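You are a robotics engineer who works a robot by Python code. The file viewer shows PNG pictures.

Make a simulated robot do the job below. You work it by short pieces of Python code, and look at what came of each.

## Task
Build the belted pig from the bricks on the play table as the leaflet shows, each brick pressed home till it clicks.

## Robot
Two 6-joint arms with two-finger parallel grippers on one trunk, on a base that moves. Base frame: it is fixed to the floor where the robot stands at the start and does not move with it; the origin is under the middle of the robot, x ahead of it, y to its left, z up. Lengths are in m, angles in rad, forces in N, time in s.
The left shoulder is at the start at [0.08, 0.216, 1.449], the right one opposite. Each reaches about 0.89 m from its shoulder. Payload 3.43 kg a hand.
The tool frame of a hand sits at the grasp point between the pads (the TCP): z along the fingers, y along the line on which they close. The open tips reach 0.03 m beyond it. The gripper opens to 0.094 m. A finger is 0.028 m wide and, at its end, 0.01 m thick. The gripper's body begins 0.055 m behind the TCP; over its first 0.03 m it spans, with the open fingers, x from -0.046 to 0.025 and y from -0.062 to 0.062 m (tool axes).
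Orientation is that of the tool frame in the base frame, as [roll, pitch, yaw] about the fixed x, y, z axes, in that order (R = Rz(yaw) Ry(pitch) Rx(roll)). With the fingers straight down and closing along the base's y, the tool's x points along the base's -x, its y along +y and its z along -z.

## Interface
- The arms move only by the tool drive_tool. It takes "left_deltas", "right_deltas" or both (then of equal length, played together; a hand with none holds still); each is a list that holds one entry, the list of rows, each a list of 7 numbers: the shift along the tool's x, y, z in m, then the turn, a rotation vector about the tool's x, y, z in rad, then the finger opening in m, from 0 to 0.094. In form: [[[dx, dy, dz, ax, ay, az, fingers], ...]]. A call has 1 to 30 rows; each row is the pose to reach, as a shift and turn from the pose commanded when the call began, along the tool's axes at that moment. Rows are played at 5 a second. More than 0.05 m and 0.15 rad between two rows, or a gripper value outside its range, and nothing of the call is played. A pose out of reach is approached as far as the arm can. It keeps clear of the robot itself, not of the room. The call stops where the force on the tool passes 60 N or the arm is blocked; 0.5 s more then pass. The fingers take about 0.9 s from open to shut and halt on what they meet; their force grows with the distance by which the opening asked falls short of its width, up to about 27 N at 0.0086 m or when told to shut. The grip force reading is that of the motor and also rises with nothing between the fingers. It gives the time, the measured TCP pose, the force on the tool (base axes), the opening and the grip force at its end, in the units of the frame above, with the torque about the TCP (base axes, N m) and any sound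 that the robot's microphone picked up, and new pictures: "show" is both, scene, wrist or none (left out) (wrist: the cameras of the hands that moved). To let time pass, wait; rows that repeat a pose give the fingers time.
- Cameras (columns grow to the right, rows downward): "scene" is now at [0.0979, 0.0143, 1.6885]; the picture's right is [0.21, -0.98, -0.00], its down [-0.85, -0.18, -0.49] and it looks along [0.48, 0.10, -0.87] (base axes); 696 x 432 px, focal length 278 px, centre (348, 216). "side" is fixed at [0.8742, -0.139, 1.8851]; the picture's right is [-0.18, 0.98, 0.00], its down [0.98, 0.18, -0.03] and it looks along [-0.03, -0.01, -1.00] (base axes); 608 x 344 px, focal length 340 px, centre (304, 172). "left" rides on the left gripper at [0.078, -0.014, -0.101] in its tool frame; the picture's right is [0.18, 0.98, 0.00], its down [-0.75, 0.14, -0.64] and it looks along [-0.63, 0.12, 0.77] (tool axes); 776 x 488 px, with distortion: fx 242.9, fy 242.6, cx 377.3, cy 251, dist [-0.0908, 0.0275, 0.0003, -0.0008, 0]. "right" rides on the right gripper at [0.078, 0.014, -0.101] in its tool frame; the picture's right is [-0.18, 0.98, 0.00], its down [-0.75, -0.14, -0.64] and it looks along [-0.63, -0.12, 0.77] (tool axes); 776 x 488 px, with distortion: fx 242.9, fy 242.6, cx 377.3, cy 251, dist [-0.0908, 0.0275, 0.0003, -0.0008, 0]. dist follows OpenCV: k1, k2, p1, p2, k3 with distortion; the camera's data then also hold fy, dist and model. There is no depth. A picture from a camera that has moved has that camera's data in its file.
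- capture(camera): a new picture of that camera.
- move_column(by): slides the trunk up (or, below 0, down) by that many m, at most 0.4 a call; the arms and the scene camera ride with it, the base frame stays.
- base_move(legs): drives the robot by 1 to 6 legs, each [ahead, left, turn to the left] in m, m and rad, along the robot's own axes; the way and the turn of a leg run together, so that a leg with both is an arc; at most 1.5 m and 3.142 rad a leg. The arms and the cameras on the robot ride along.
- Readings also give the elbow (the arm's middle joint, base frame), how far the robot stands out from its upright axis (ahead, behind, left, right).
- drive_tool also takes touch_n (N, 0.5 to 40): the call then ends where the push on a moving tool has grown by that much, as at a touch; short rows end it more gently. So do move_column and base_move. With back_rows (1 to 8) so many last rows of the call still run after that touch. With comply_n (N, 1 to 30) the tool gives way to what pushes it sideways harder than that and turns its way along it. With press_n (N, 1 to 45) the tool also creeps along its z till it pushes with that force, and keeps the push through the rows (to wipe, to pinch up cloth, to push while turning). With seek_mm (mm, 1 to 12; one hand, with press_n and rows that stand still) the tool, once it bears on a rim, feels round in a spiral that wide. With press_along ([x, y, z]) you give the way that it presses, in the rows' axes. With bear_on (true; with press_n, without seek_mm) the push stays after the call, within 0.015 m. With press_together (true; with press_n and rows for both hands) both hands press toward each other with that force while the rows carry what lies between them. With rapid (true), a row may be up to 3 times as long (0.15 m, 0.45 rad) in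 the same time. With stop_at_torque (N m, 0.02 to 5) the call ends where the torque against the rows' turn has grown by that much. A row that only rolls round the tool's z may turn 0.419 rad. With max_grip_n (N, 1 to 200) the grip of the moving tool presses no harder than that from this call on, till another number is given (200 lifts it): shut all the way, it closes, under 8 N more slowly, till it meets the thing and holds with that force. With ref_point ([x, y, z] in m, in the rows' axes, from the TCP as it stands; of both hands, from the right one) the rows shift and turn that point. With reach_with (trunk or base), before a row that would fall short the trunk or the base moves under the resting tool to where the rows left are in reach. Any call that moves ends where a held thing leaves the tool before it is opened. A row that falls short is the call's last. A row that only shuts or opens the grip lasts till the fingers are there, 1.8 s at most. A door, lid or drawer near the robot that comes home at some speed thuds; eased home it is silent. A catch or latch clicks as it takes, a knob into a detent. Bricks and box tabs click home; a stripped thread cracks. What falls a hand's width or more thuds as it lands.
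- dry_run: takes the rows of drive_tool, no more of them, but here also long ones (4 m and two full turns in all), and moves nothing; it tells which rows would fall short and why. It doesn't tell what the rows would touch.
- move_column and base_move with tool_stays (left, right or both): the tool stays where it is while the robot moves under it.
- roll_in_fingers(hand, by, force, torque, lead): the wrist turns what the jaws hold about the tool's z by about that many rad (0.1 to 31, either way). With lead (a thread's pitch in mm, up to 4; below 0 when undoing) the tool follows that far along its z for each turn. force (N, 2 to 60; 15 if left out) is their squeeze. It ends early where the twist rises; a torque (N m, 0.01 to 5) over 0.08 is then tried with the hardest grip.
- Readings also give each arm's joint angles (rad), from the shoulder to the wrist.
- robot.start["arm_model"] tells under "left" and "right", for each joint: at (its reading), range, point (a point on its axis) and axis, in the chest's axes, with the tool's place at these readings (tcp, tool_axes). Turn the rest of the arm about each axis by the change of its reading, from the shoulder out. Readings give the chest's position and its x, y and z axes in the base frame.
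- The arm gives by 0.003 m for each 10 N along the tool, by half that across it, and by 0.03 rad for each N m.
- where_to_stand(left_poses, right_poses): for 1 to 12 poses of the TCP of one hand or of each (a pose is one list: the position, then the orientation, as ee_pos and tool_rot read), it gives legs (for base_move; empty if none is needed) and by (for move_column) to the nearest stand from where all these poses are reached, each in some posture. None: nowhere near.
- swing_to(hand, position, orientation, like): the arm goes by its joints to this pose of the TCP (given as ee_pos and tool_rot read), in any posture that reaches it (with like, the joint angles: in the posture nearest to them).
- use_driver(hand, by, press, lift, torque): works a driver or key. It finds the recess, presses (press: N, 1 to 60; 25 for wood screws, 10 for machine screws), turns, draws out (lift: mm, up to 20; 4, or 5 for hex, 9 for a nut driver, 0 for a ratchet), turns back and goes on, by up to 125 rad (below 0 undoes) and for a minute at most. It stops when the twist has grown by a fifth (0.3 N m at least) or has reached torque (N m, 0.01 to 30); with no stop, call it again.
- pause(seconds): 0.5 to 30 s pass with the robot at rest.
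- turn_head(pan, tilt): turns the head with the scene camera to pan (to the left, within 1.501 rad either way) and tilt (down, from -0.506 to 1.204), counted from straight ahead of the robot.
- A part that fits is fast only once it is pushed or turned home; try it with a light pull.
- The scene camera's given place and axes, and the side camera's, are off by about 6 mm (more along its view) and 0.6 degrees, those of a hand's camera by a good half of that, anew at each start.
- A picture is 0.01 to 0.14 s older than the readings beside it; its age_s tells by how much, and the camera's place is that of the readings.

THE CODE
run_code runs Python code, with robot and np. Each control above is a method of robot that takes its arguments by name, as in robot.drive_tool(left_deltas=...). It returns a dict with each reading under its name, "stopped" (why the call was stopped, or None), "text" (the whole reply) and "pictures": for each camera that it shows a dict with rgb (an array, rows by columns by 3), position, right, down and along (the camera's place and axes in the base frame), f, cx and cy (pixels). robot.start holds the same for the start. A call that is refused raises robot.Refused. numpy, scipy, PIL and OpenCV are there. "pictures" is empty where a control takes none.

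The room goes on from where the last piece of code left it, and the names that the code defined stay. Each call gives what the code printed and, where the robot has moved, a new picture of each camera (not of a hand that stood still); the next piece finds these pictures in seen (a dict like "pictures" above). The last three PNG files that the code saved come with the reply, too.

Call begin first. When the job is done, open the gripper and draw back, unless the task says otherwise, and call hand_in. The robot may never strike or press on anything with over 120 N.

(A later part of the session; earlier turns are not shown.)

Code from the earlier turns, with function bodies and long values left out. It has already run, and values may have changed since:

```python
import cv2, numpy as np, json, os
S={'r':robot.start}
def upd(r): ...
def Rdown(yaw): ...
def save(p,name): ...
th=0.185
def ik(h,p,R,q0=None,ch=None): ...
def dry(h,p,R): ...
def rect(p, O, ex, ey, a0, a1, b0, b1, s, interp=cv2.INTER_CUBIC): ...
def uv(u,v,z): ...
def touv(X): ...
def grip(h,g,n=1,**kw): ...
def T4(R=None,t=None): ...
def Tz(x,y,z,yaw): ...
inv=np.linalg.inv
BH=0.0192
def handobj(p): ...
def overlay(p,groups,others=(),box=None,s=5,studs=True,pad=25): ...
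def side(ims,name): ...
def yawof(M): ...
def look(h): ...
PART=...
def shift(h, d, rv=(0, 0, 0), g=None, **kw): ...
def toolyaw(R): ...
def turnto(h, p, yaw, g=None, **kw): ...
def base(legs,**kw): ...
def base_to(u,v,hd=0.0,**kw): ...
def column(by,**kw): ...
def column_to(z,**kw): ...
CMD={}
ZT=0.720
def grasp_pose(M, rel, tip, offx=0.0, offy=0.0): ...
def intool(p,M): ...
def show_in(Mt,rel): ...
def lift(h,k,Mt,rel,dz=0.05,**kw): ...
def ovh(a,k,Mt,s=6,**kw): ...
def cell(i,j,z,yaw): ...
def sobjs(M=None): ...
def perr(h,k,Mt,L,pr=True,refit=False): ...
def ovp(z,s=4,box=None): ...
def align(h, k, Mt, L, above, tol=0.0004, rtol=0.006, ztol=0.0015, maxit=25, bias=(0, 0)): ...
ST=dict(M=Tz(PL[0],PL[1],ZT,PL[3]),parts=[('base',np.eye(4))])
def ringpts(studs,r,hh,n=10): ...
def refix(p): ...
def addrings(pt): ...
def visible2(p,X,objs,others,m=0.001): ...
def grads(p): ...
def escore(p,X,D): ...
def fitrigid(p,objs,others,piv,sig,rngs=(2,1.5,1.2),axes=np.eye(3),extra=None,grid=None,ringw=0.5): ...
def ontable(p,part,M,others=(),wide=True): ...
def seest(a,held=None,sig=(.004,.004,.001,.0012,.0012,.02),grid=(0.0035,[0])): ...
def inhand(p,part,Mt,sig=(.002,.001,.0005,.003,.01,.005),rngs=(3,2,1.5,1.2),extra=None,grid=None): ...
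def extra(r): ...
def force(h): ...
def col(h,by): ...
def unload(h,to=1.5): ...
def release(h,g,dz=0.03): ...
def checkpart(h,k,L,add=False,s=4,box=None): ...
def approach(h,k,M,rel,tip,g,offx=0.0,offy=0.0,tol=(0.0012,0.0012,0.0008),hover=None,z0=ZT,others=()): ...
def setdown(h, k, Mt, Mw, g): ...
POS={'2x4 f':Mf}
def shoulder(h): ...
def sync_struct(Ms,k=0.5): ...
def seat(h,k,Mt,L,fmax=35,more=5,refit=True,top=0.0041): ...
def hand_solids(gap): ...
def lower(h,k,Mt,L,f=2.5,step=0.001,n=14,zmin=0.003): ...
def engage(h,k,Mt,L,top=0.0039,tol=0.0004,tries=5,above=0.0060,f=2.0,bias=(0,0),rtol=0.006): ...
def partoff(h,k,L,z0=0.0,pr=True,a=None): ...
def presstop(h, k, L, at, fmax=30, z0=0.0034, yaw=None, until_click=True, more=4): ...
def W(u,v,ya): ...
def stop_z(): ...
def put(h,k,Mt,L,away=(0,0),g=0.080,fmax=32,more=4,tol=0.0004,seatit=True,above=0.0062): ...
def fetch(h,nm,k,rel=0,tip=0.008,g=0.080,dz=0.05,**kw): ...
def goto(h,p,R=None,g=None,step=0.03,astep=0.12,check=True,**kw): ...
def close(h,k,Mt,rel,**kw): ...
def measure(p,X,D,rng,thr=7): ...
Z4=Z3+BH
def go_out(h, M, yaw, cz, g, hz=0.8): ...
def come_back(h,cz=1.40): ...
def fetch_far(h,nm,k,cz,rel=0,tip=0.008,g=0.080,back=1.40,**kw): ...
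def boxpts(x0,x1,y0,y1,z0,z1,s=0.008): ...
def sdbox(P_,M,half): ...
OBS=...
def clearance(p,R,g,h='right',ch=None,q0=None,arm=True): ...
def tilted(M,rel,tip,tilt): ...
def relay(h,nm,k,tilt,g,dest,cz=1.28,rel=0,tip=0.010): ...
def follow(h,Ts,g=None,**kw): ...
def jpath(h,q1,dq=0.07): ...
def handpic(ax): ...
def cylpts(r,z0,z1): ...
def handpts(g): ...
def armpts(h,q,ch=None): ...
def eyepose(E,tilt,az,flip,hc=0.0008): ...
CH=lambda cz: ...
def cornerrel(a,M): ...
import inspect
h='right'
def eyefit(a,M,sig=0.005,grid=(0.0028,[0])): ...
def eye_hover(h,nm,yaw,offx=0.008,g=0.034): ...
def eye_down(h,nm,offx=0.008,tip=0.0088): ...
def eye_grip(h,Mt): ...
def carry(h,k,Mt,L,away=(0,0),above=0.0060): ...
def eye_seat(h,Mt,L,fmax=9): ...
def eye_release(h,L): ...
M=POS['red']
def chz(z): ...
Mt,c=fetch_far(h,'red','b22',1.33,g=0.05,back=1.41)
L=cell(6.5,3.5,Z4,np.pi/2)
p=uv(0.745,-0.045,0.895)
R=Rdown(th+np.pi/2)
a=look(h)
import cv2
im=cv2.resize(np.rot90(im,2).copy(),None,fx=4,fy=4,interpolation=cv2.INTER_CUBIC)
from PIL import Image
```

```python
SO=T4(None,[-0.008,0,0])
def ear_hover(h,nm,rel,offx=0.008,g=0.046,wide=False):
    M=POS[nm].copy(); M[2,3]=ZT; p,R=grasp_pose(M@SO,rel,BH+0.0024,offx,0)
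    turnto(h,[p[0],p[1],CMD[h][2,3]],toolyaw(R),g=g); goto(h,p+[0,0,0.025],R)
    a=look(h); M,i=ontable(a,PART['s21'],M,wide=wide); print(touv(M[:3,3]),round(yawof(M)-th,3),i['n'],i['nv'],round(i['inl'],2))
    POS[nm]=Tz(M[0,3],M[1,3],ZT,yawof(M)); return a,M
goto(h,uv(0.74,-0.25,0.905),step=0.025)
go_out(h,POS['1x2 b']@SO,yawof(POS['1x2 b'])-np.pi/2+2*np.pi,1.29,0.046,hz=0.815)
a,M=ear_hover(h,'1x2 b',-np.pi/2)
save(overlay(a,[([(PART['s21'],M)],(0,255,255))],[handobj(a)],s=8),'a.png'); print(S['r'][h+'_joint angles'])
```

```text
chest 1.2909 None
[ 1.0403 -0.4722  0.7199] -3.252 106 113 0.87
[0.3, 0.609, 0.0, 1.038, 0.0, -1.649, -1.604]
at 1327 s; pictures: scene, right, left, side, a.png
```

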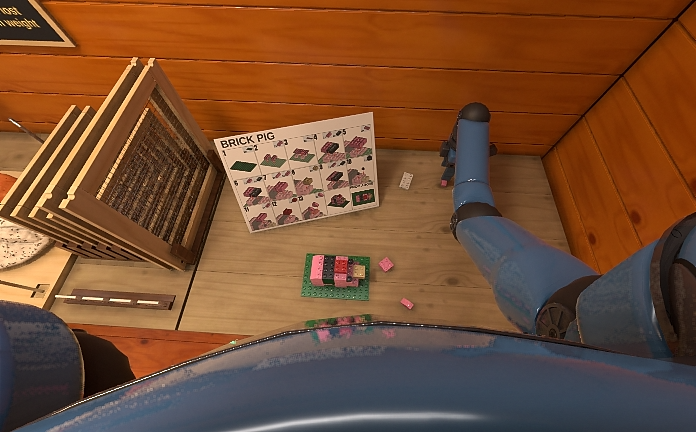

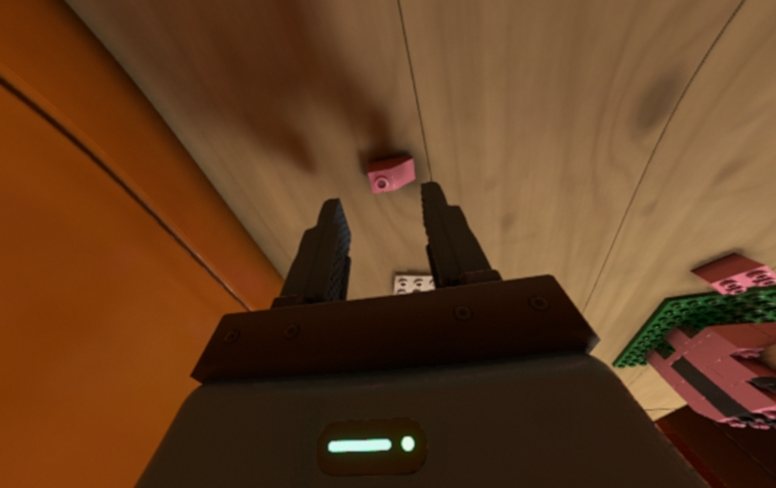

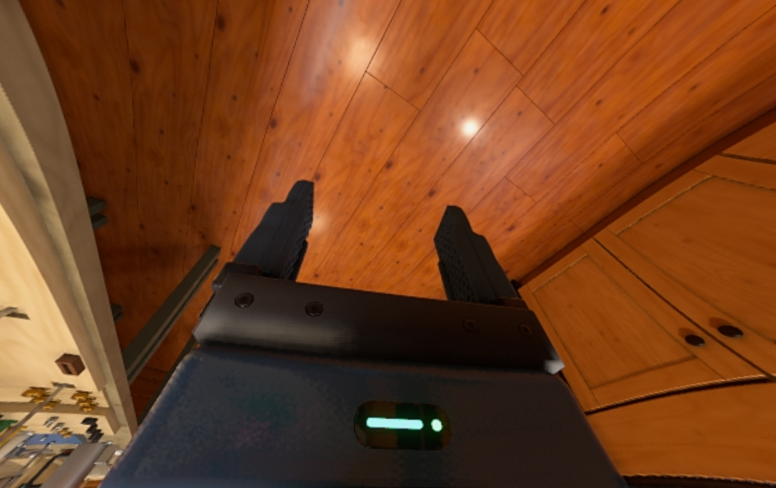

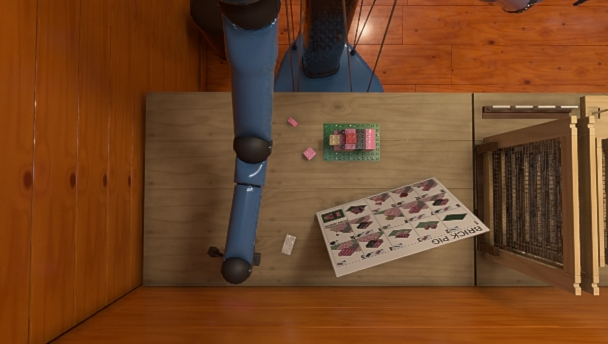

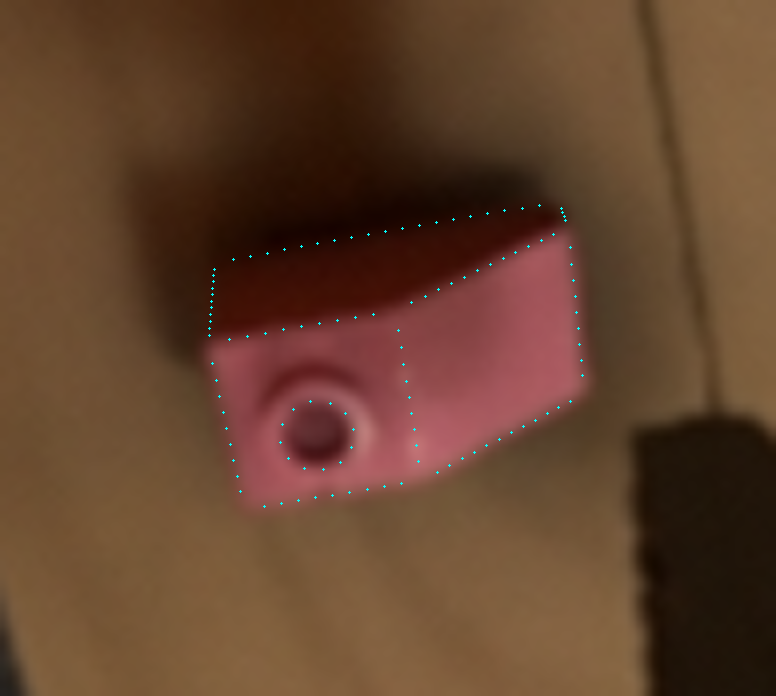

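```python
def ear_down(h,nm,rel,offx=0.008,tip=BH+0.0024):
    M=POS[nm]; p,R=grasp_pose(M@SO,rel,tip,offx,0)
    r=goto(h,p,R,step=0.008,touch_n=5); assert not r['stopped']
    for it in range(8):
        a=look(h); M=M.copy(); M[2,3]=ZT
        Md,i=fitrigid(a,[(PART['s21'],M)],[handobj(a)],M[:3,3],[.005,.005,.001,1e-4,1e-4,.05],rngs=(3,2,1.5,1.2),grid=(0.0028,[0])); M=Md@M
        Mt=intool(a,M); e=(Mt@SO)[:3,3]-[offx,0,0.03+tip]; print('  ',show_in(Mt@SO,rel),i['n'],round(i['inl'],2))
        if np.all(np.abs(e)<[0.001,0.0006,0.0007]): break
        if np.all(np.abs(e[:2])<[0.001,0.0006]): column(-e[2],touch_n=5); continue
        w=a['Rt']@e*(0.7 if it<2 else 0.5)
        if np.linalg.norm(w)<0.0017: shift(h,[0,0,0.003]); w=w-[0,0,0.003]
        shift(h,w,step=0.008,touch_n=5)
    POS[nm]=Tz(M[0,3],M[1,3],ZT,yawof(M)); return a,Mt
def ear_grip(h,Mt,rel):
    r=grip(h,0.0122,n=2); print(r[h+'_finger_gap'],r[h+'_wrist_force'])
    for n in range(8):
        F,hd=col(h,-0.0006); print(' F',F,end='')
        if F[2]>1.2: break
    print(' tip z',S['r'][h+'_ee_pos'][2]-ZT-0.03)
    if F[2]>2.5: col(h,0.0003)
    r=grip(h,0.0,max_grip_n=24); r=upd(robot.pause(seconds=0.6)); print(' gap',r[h+'_finger_gap'],r[h+'_grasp_force'],r[h+'_wrist_force'])
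    assert 0.006<r[h+'_finger_gap']<0.011
    column(0.03)
    a=look(h); Ms_=Mt@SO; Ms_[1,3]=0; Ms_[2,3]=0.03+BH+0.0002; Mt=Ms_@inv(SO)
    M2,i=inhand(a,PART['s21'],Mt,sig=(0.002,0.0004,0.0004,0.004,0.004,0.03)); print(show_in(M2@SO,rel),i['n'],round(i['inl'],2),np.round(i['sd']*1000,2),'gap',S['r'][h+'_finger_gap'])
    return M2,a
rel=-np.pi/2
a,Mt=ear_down(h,'1x2 b',rel); im1=ovh(a,'s21',Mt,s=7)
Mt,a=ear_grip(h,Mt,rel)
side([im1,ovh(a,'s21',Mt,s=7)],'a.png')
```

```text
in tool: xyz=[ 7.94  0.83 50.88] rot(mrad)=[ 3.2 -1.8 -8.4] 96 0.83
   in tool: xyz=[ 6.9   0.32 53.18] rot(mrad)=[ 4.3  1.5 -6.1] 97 0.82
   in tool: xyz=[ 7.41 -0.58 51.27] rot(mrad)=[  5.1  -1.3 -10.1] 99 0.86
0.0126 [-0.4, -0.2, 0.6]
 F [-0.03 -0.31 -0.16] F [-0.04  0.16  0.06] F [ 0.33 -0.23  0.03] F [0.12 0.48 0.79] F [-0.53  0.12  2.64] tip z 0.020300000000000012
 gap 0.0084 22.3 [-0.2, 0.2, 2.5]
in tool: xyz=[ 7.86 -0.17 49.4 ] rot(mrad)=[ 4.9 -1.3 -5.4] 73 0.99 [ 0.21  0.15  0.37  3.96  3.84 10.69] gap 0.0084
at 1340 s; pictures: scene, right, left, side, a.png
```

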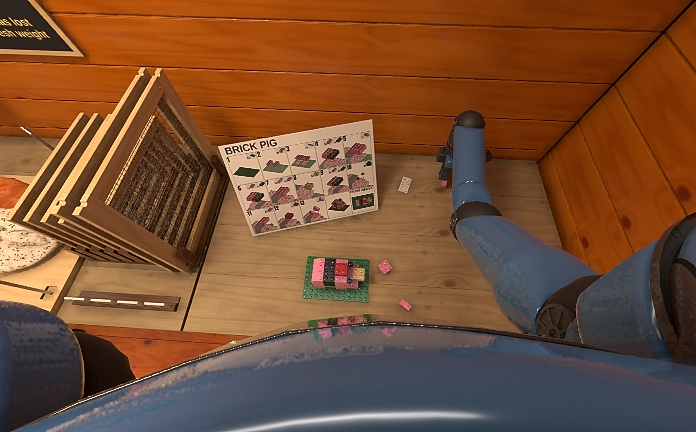

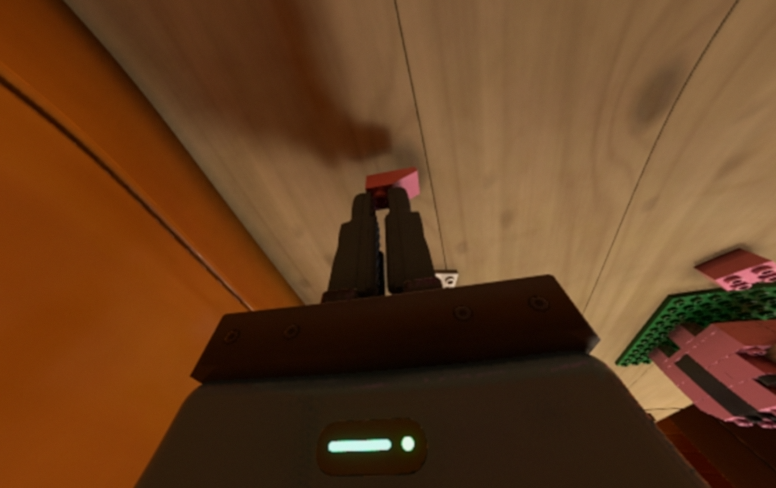

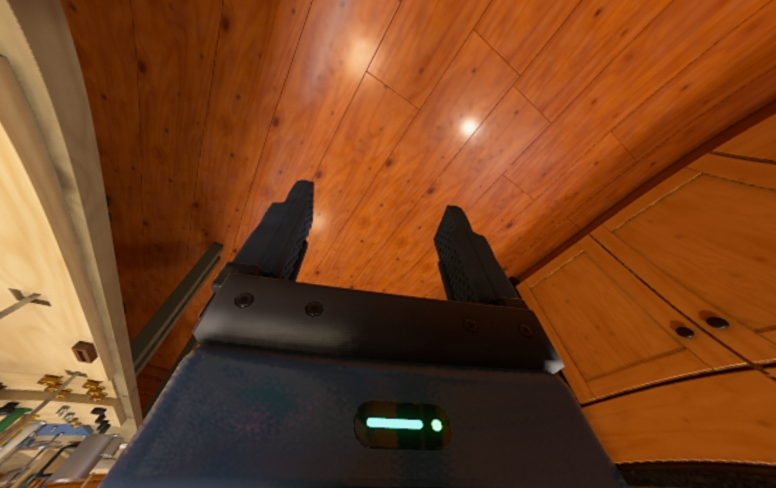

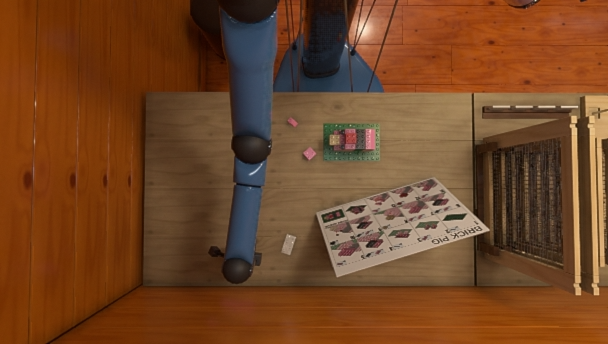

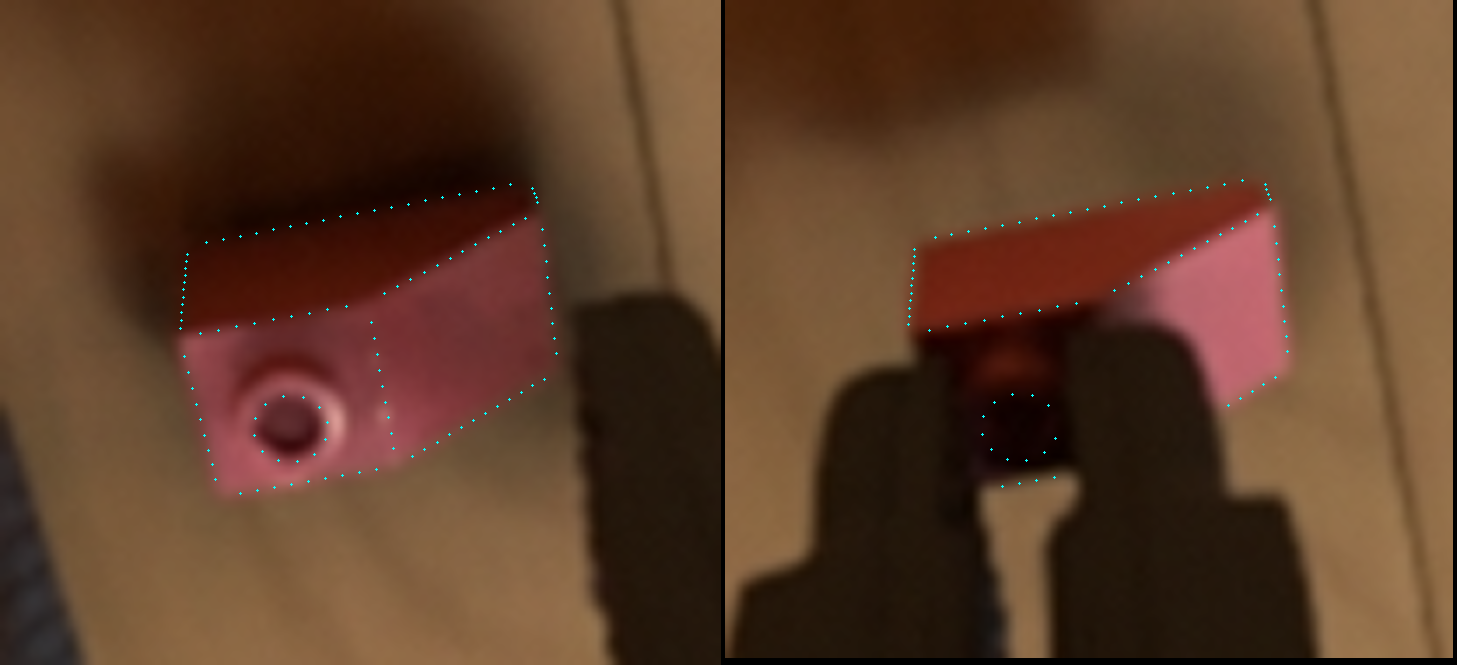

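```python
come_back(h,1.42)
L=cell(6.5,2,Z4,-np.pi/2)
Tt=ST['M']@L@inv(Mt); print(toolyaw(Tt[:3,:3])-th)
turnto(h,uv(0.76,-0.30,0.905),toolyaw(Tt[:3,:3]),step=0.025); print(S['r'][h+'_joint angles'])
a=look(h); Mt,i=inhand(a,PART['s21'],Mt,sig=(0.0005,0.0003,0.0003,0.004,0.004,0.01)); print(show_in(Mt@SO,rel),i['n'],round(i['inl'],2))
z=carry(h,'s21',Mt,L,away=(-1,0),above=0.0060)
save(ovp(z,s=4),'a.png')
```

```text
chest 1.4203 None
-3.1464814169327084
[-0.164, -0.211, 0.0, 2.059, 0.003, -1.845, -2.808]
in tool: xyz=[ 7.8  -0.2  49.43] rot(mrad)=[ 4.9 -1.4 -5.7] 74 0.99
  off(mm, part axes)=[-0.61 -1.79 36.16] rot(mrad)=[-3.7  6.1  7.1] n=1608 inl=0.78 sd=[0.08 0.08 0.17] F=[-0.4, 0.7, -0.9]
  off(mm, part axes)=[ 1.86 -1.19  8.61] rot(mrad)=[ 6.  -2.3 -1. ] n=1567 inl=0.79 sd=[0.05 0.06 0.14] F=[-0.1, -0.3, 0.0]
at 1353 s; pictures: scene, right, left, side, a.png
```

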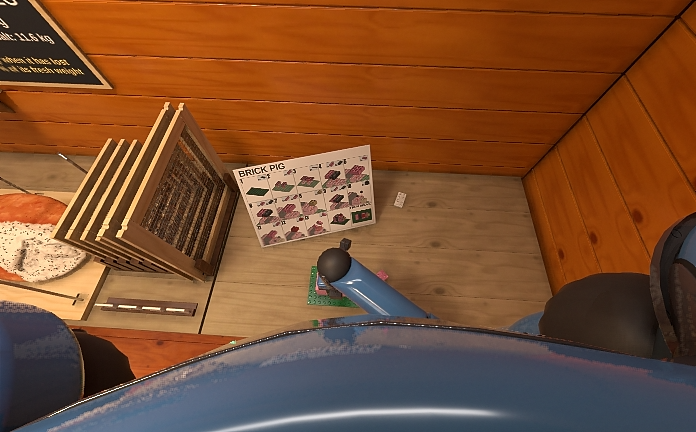

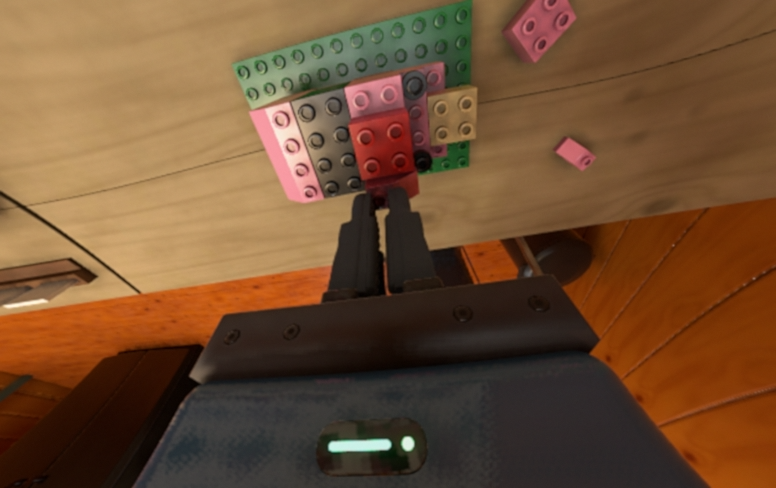

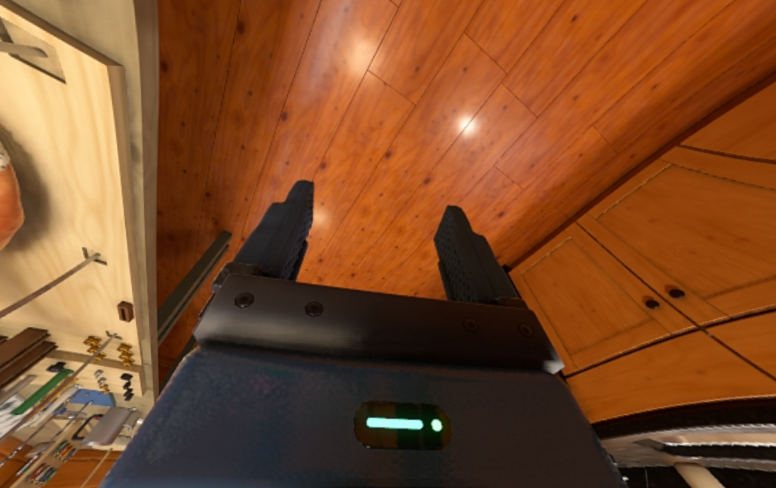

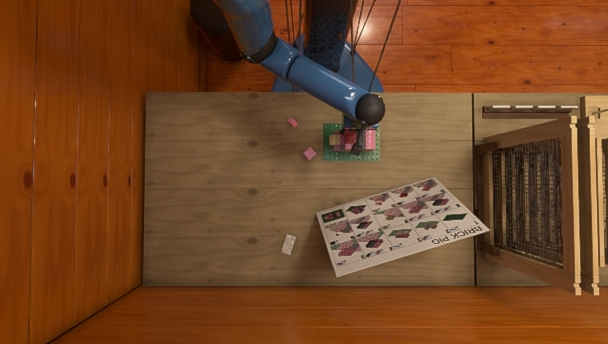

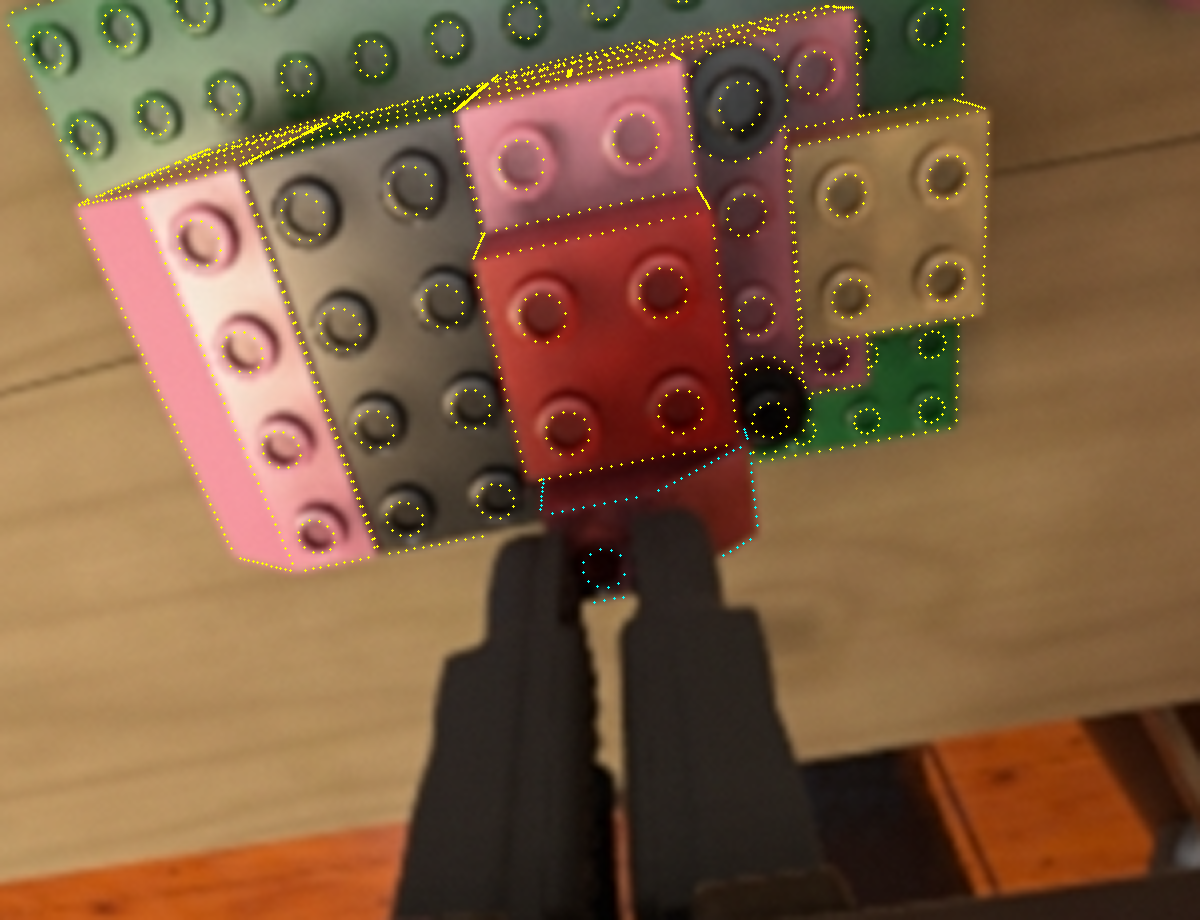

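```python
def ear_seat(h,Mt,L,bias,fmax=12):
    for t in range(4):
        z=align(h,'s21',Mt,L,0.0060,tol=0.0004,rtol=0.008,ztol=0.0012,bias=bias); clicks=0; top=False
        for n in range(18):
            F,hd=col(h,-0.001); clicks+=bool(hd); print('   F',F,end=''); z=perr(h,'s21',Mt,L)
            if clicks or F[2]>fmax: return clicks,z
            if F[2]>2.3 and z['e'][2]>0.0036: print('on top'); top=True; break
        if not top: return clicks,z
        column(0.003)
    return 0,z
clicks,z=ear_seat(h,Mt,L,(0,-0.00015)); print(clicks)
save(ovp(z,s=4),'a.png')
```

```text
off(mm, part axes)=[ 1.87 -1.19  8.6 ] rot(mrad)=[ 6.  -2.2 -1. ] n=1574 inl=0.79 sd=[0.05 0.06 0.14] F=[-0.1, -0.3, 0.0]
  off(mm, part axes)=[-0.2  -0.4   6.37] rot(mrad)=[ 6.2 -2.7 -0.7] n=1533 inl=0.79 sd=[0.05 0.06 0.13] F=[0.1, -1.5, -0.4]
   F [-0.09  0.05  0.07]  off(mm, part axes)=[-0.53 -0.12  5.3 ] rot(mrad)=[ 6.3 -2.3 -0.7] n=1536 inl=0.80 sd=[0.05 0.06 0.13] F=[0.3, 0.2, -0.1]
   F [ 0.14 -0.18 -0.04]  off(mm, part axes)=[-0.79 -0.06  4.08] rot(mrad)=[ 6.1 -2.9 -0.7] n=1532 inl=0.80 sd=[0.05 0.05 0.13] F=[0.6, 0.7, 0.2]
   F [ 0.04 -0.02  2.04]  off(mm, part axes)=[-0.91 -0.02  3.71] rot(mrad)=[ 6.8 -4.1 -0.5] n=1533 inl=0.80 sd=[0.05 0.05 0.13] F=[0.4, 0.5, 2.2]
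   F [-0.73  1.15  1.05]  off(mm, part axes)=[-0.06 -0.08  2.9 ] rot(mrad)=[ 6.4 -1.4  0.3] n=1540 inl=0.80 sd=[0.05 0.06 0.13] F=[0.1, 1.2, 2.0]
   F [-0.21 -0.14  3.3 ]  off(mm, part axes)=[-0.09 -0.1   2.61] rot(mrad)=[ 7.7 -3.2  0.3] n=1537 inl=0.80 sd=[0.05 0.05 0.13] F=[0.3, -1.2, 3.2]
   F [ 0.05 -0.24  4.17]  off(mm, part axes)=[-0.11 -0.11  1.9 ] rot(mrad)=[ 7.9 -4.2  0.3] n=1541 inl=0.80 sd=[0.05 0.05 0.13] F=[0.6, -0.2, 5.7]
   F [-0.12 -0.03  3.68]  off(mm, part axes)=[-0.1  -0.14  0.48] rot(mrad)=[ 8.1 -4.4  0.4] n=1547 inl=0.80 sd=[0.05 0.05 0.13] F=[0.3, -0.2, 4.2]
   F [ 0.34 -0.31  4.54]  off(mm, part axes)=[-0.09 -0.12 -0.18] rot(mrad)=[ 7.9 -3.4  0.2] n=1534 inl=0.81 sd=[0.05 0.05 0.13] F=[0.5, 0.2, 4.7]
   F [-0.03 -1.    6.29]  off(mm, part axes)=[-0.09 -0.11 -0.19] rot(mrad)=[ 8.4 -3.3  0.1] n=1538 inl=0.80 sd=[0.05 0.05 0.13] F=[0.9, -1.1, 6.9]
   F [ 0.1  -1.61  9.15]  off(mm, part axes)=[-0.1  -0.04 -0.23] rot(mrad)=[ 9.  -2.8 -0.2] n=1545 inl=0.81 sd=[0.05 0.05 0.13] F=[0.6, -0.9, 8.9]
   heard: click
   F [-0.03 -2.24 11.59]  off(mm, part axes)=[-0.11 -0.01 -0.26] rot(mrad)=[ 9.9 -2.6 -0.5] n=1544 inl=0.80 sd=[0.05 0.05 0.13] F=[0.5, -1.8, 12.3]
1
at 1366 s; pictures: scene, right, left, side, a.png
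```

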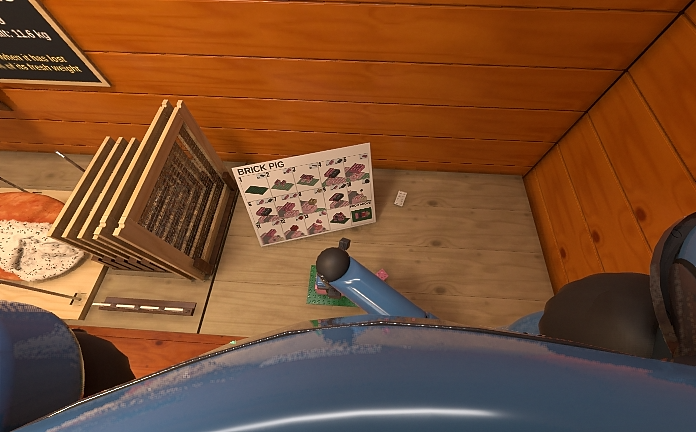

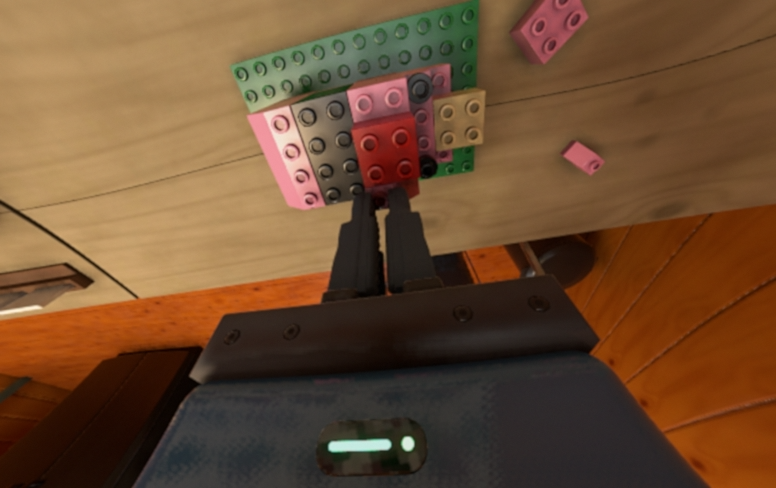

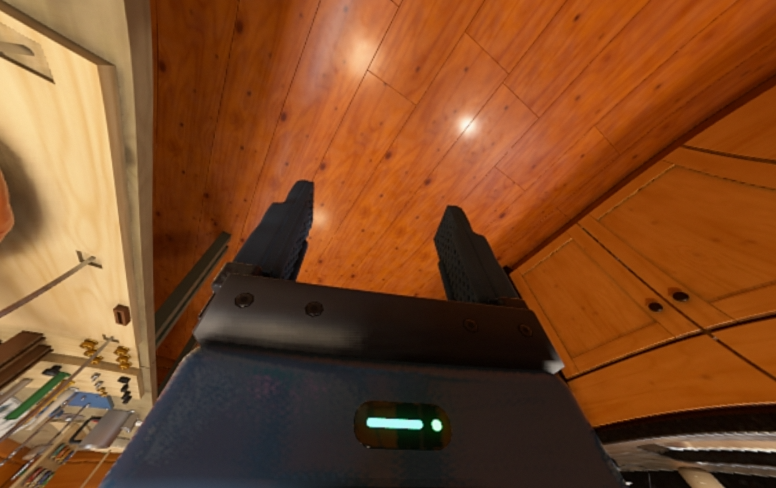

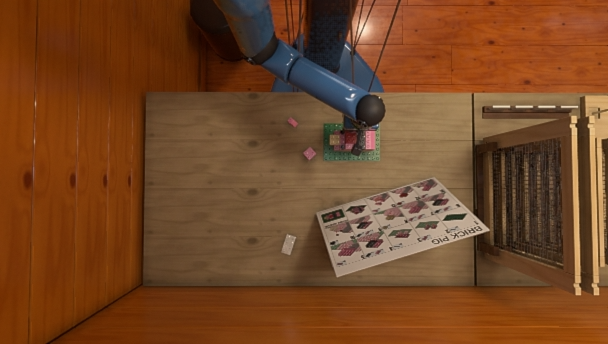

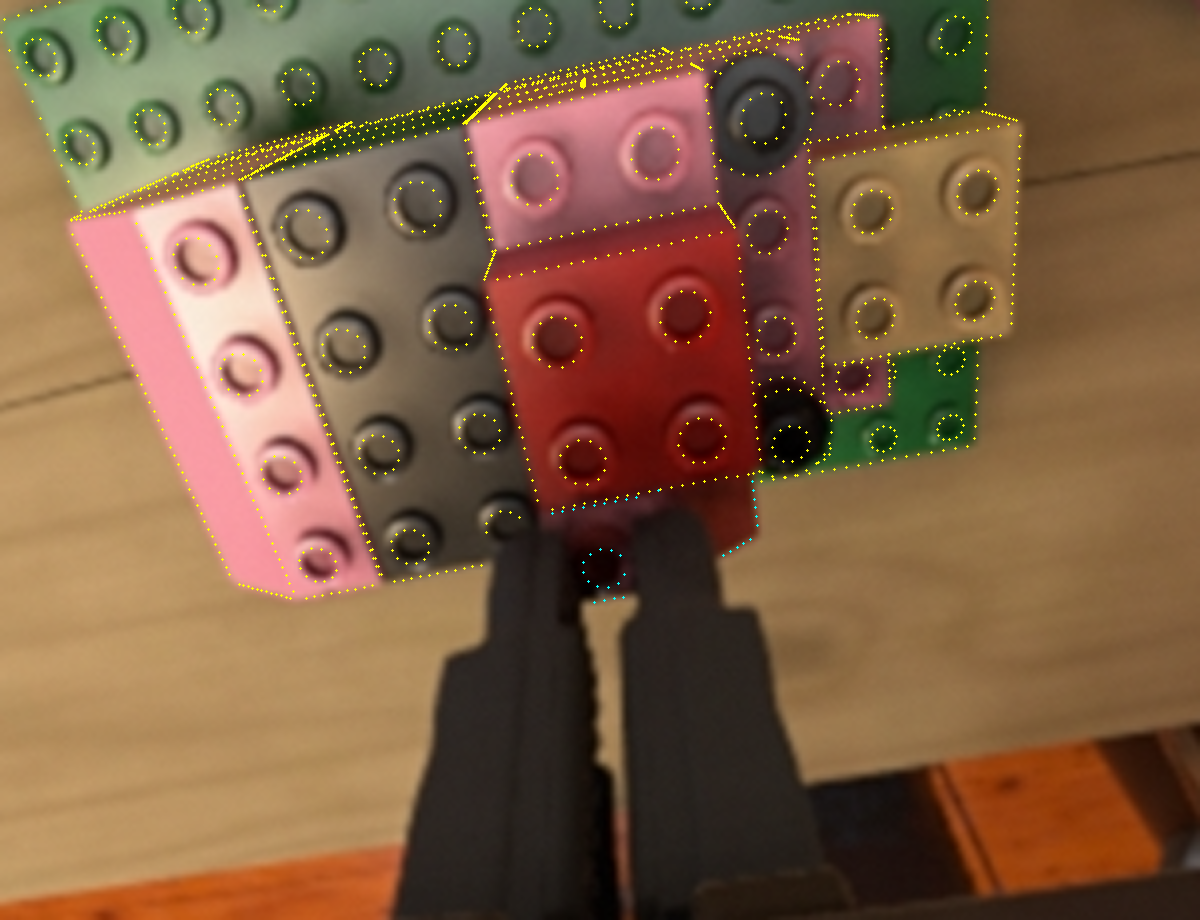

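```python
def ear_release(h,L):
    F,hd=col(h,-0.001); print(F,hd)
    unload(h); r=grip(h,0.016,n=2); print(r[h+'_finger_gap'],r[h+'_wrist_force']); column(0.010); grip(h,0.07,n=3); column(0.008)
    im,Ms=checkpart(h,'s21',L,add=True); sync_struct(Ms); return im
im=ear_release(h,L); save(im,'a.png'); print(len(ST['parts']))
a=look(h); M,i=ontable(a,PART['s21'],POS['1x2 a'],wide=True); print(touv(M[:3,3]),yawof(M)-th,i['n'],i['nv'],i['inl'])
save(overlay(a,[([(PART['s21'],M)],(0,255,255))],[handobj(a)],s=8),'b.png')
```

```text
[-0.23 -2.88 14.58] None
0.0165 [0.0, 0.6, -0.5]
  placed off(mm) [-0.01 -0.09 -0.16] rot [ 1.7 -0.5  4.8] 59 0.98 sd [0.63 0.22 1.23] | plate moved [1.4 0.8 0.7] -2.5 1572 0.78
21
[ 0.626  -0.3311  0.7199] 0.9143969938266048 114 122 0.7368421052631579
at 1373 s; pictures: scene, right, left, side, a.png, b.png
```

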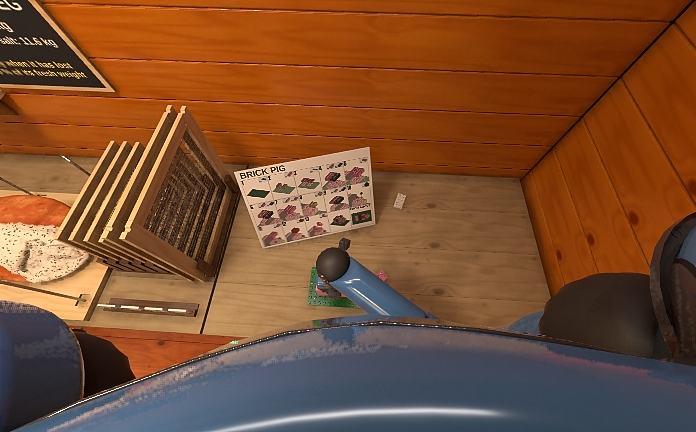

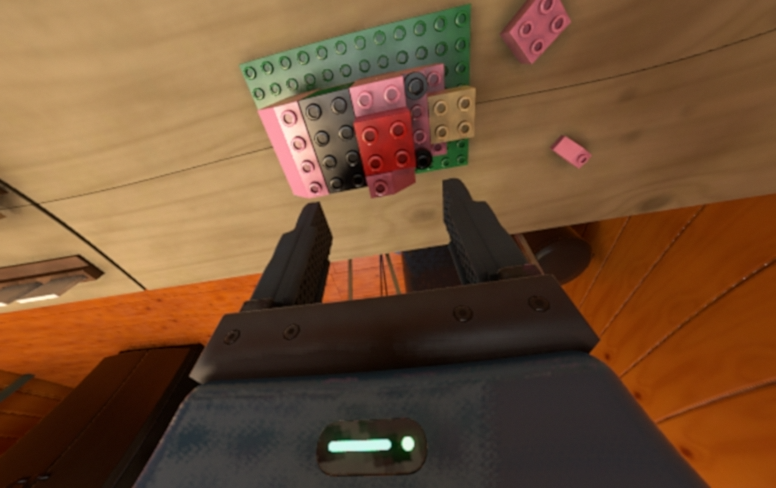

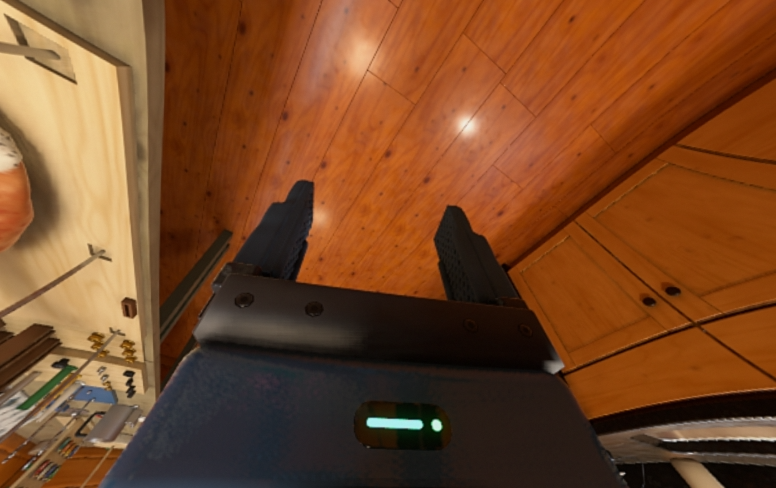

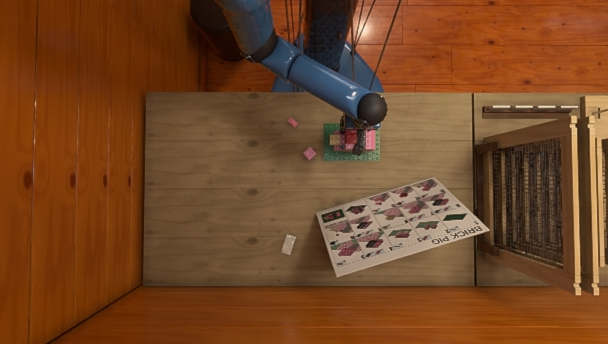

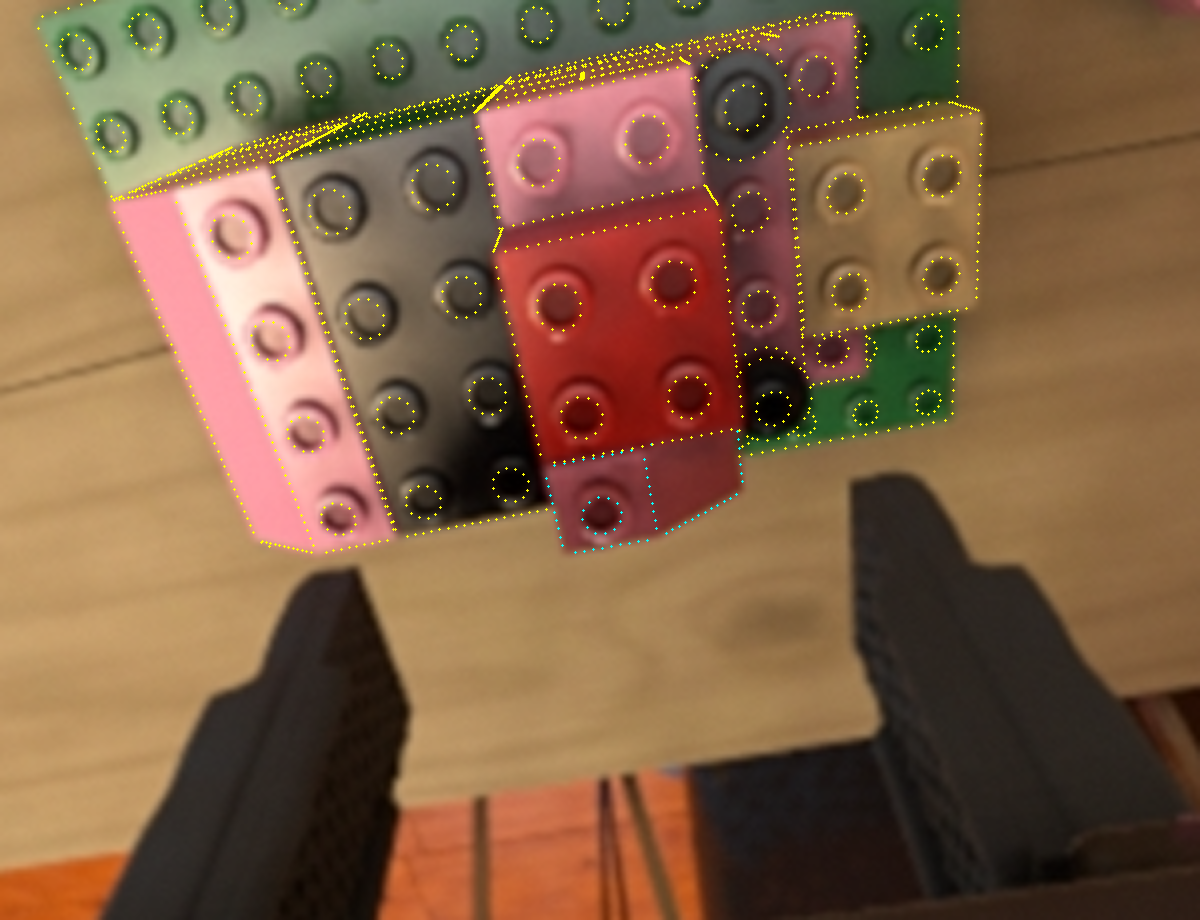

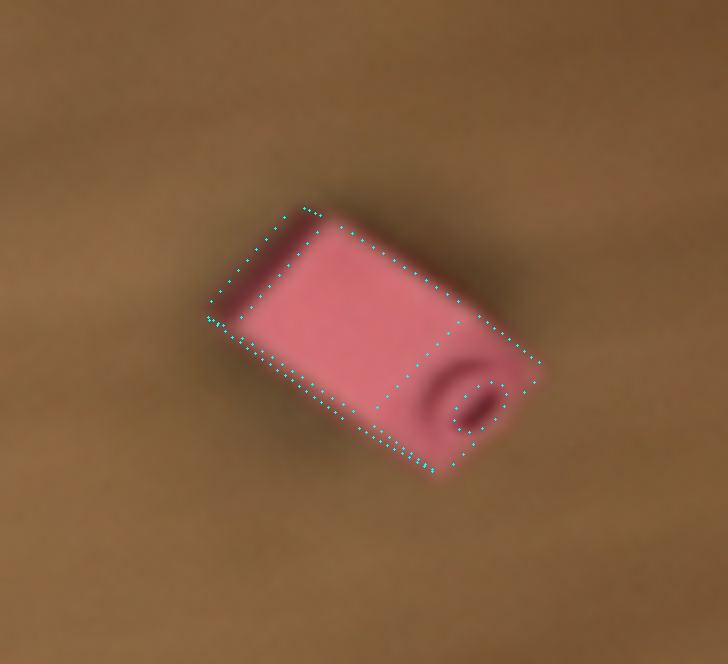

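```python
POS['1x2 a']=Tz(M[0,3],M[1,3],ZT,yawof(M)); rel=np.pi/2
p,R=grasp_pose(POS['1x2 a']@SO,rel,BH+0.0024,0.008,0)
shift(h,[0,0,0.025])
turnto(h,uv(0.72,-0.31,0.905),toolyaw(R),g=0.046,step=0.025); print(S['r'][h+'_joint angles'],S['r']['chest position'])
for dz in (0.13,0.025,0): print(dz,dry(h,p+[0,0,dz],R))
print(clearance(p,R,0.046))
```

```text
[-0.178, -0.325, 0.0, 2.115, 0.009, -1.792, -2.14] [0.4128, -0.1171, 1.4297]
0.13 every row is in reach
0.025 every row is in reach
0 every row is in reach
([(105, 'table', 'body'), (150, 'table', 'cam'), (211, 'table', 'wrist'), (214, 'table', 'fore')], array([-0.2997, -0.5651,  0.    ,  1.8421,  0.0001, -1.2771, -2.0221]), np.float64(0.0))
at 1376 s; pictures: scene, right, side
```

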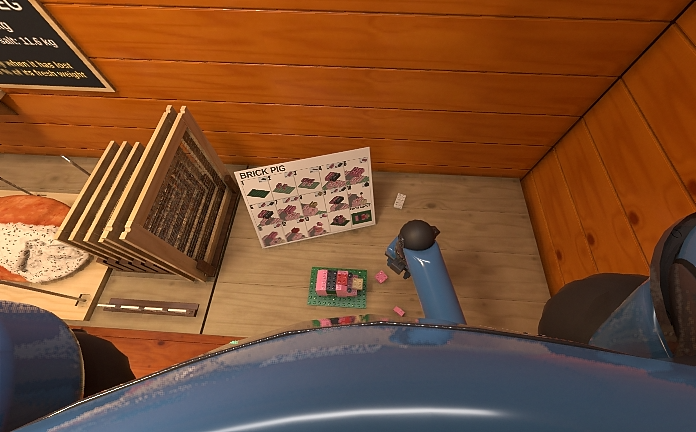

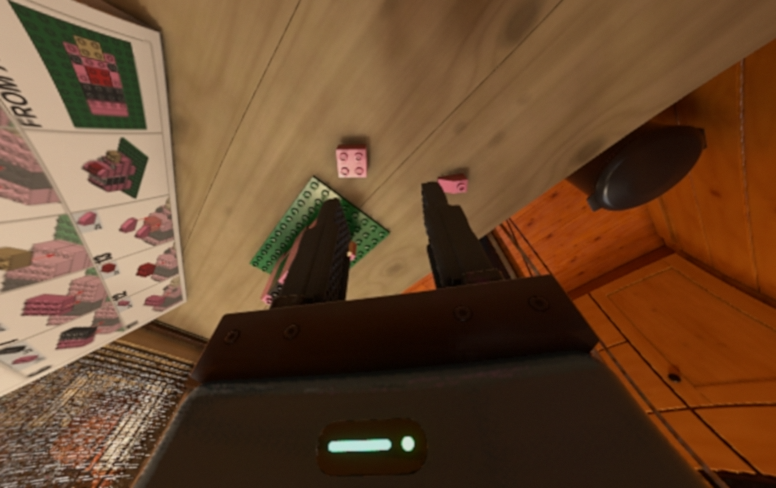

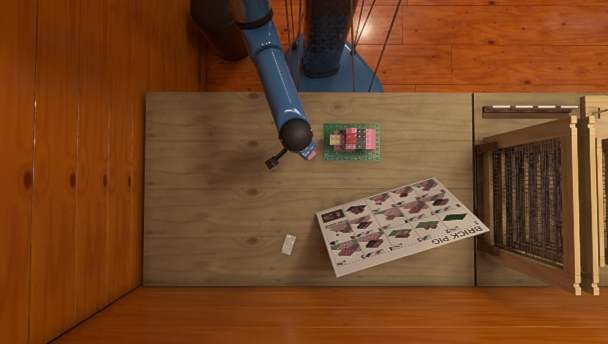

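```python
q,e=ik(h,p,R); ap=armpts(h,q,None)
for k,(P_,r_) in ap.items(): print(k,np.round(np.array([touv(x) for x in P_]).min(0),3),np.round(np.array([touv(x) for x in P_]).max(0),3),r_)
def ray_(pic,x,y):
    if 'dist' in pic and pic.get('dist') is not None:
        K=np.array([[pic['f'],0,pic['cx']],[0,pic.get('fy',pic['f']),pic['cy']],[0,0,1.]])
        u=cv2.undistortPoints(np.array([[[x,y]]],float),K,np.array(pic['dist'],float))[0,0]
    else: u=[(x-pic['cx'])/pic['f'],(y-pic['cy'])/pic['f']]
    d=np.array(pic['along'])+u[0]*np.array(pic['right'])+u[1]*np.array(pic['down']); return np.array(pic['position']),d/np.linalg.norm(d)
o1,d1=ray_(seen['right'],645,168); o2,d2=ray_(seen['side'],215,30)
t=np.linalg.lstsq(np.c_[d1,-d2],o2-o1,rcond=None)[0]; print(touv(o1+t[0]*d1),touv(o2+t[1]*d2))
```

```text
wrist [ 0.615 -0.332  0.977] [ 0.615 -0.332  0.977] 0.046
fore [ 0.352 -0.464  0.977] [ 0.615 -0.332  1.104] 0.043
elbow [ 0.352 -0.464  1.104] [ 0.352 -0.464  1.104] 0.058
upper [ 0.352 -0.464  1.104] [ 0.498 -0.391  1.43 ] 0.06
[ 0.1808 -0.642   0.4792] [ 0.1905 -0.6679  0.4816]
at 1376 s; pictures: none, as the robot has not moved
```

```python
a,M=ear_hover(h,'1x2 a',rel)
a,Mt=ear_down(h,'1x2 a',rel); im1=ovh(a,'s21',Mt,s=7)
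Mt,a=ear_grip(h,Mt,rel)
side([im1,ovh(a,'s21',Mt,s=7)],'a.png')
```

```text
[ 0.6248 -0.3309  0.7197] 0.891 131 133 0.92
   in tool: xyz=[ 7.01 -0.32 51.03] rot(mrad)=[ 0.7  5.7 11.8] 119 0.86
0.0127 [-0.8, -0.2, 0.6]
 F [ 0.05 -0.14  0.02] F [ 0.06 -0.07 -0.2 ] F [ 0.02 -0.45 -0.24] F [ 0.08 -0.63  1.87] tip z 0.0194
 gap 0.0083 22.6 [0.8, 0.5, 1.0]
in tool: xyz=[ 7.92 -0.03 49.4 ] rot(mrad)=[ 1.2  4.8 -0.3] 74 0.99 [ 0.21  0.15  0.37  3.95  3.86 11.12] gap 0.0083
at 1388 s; pictures: scene, right, left, side, a.png
```

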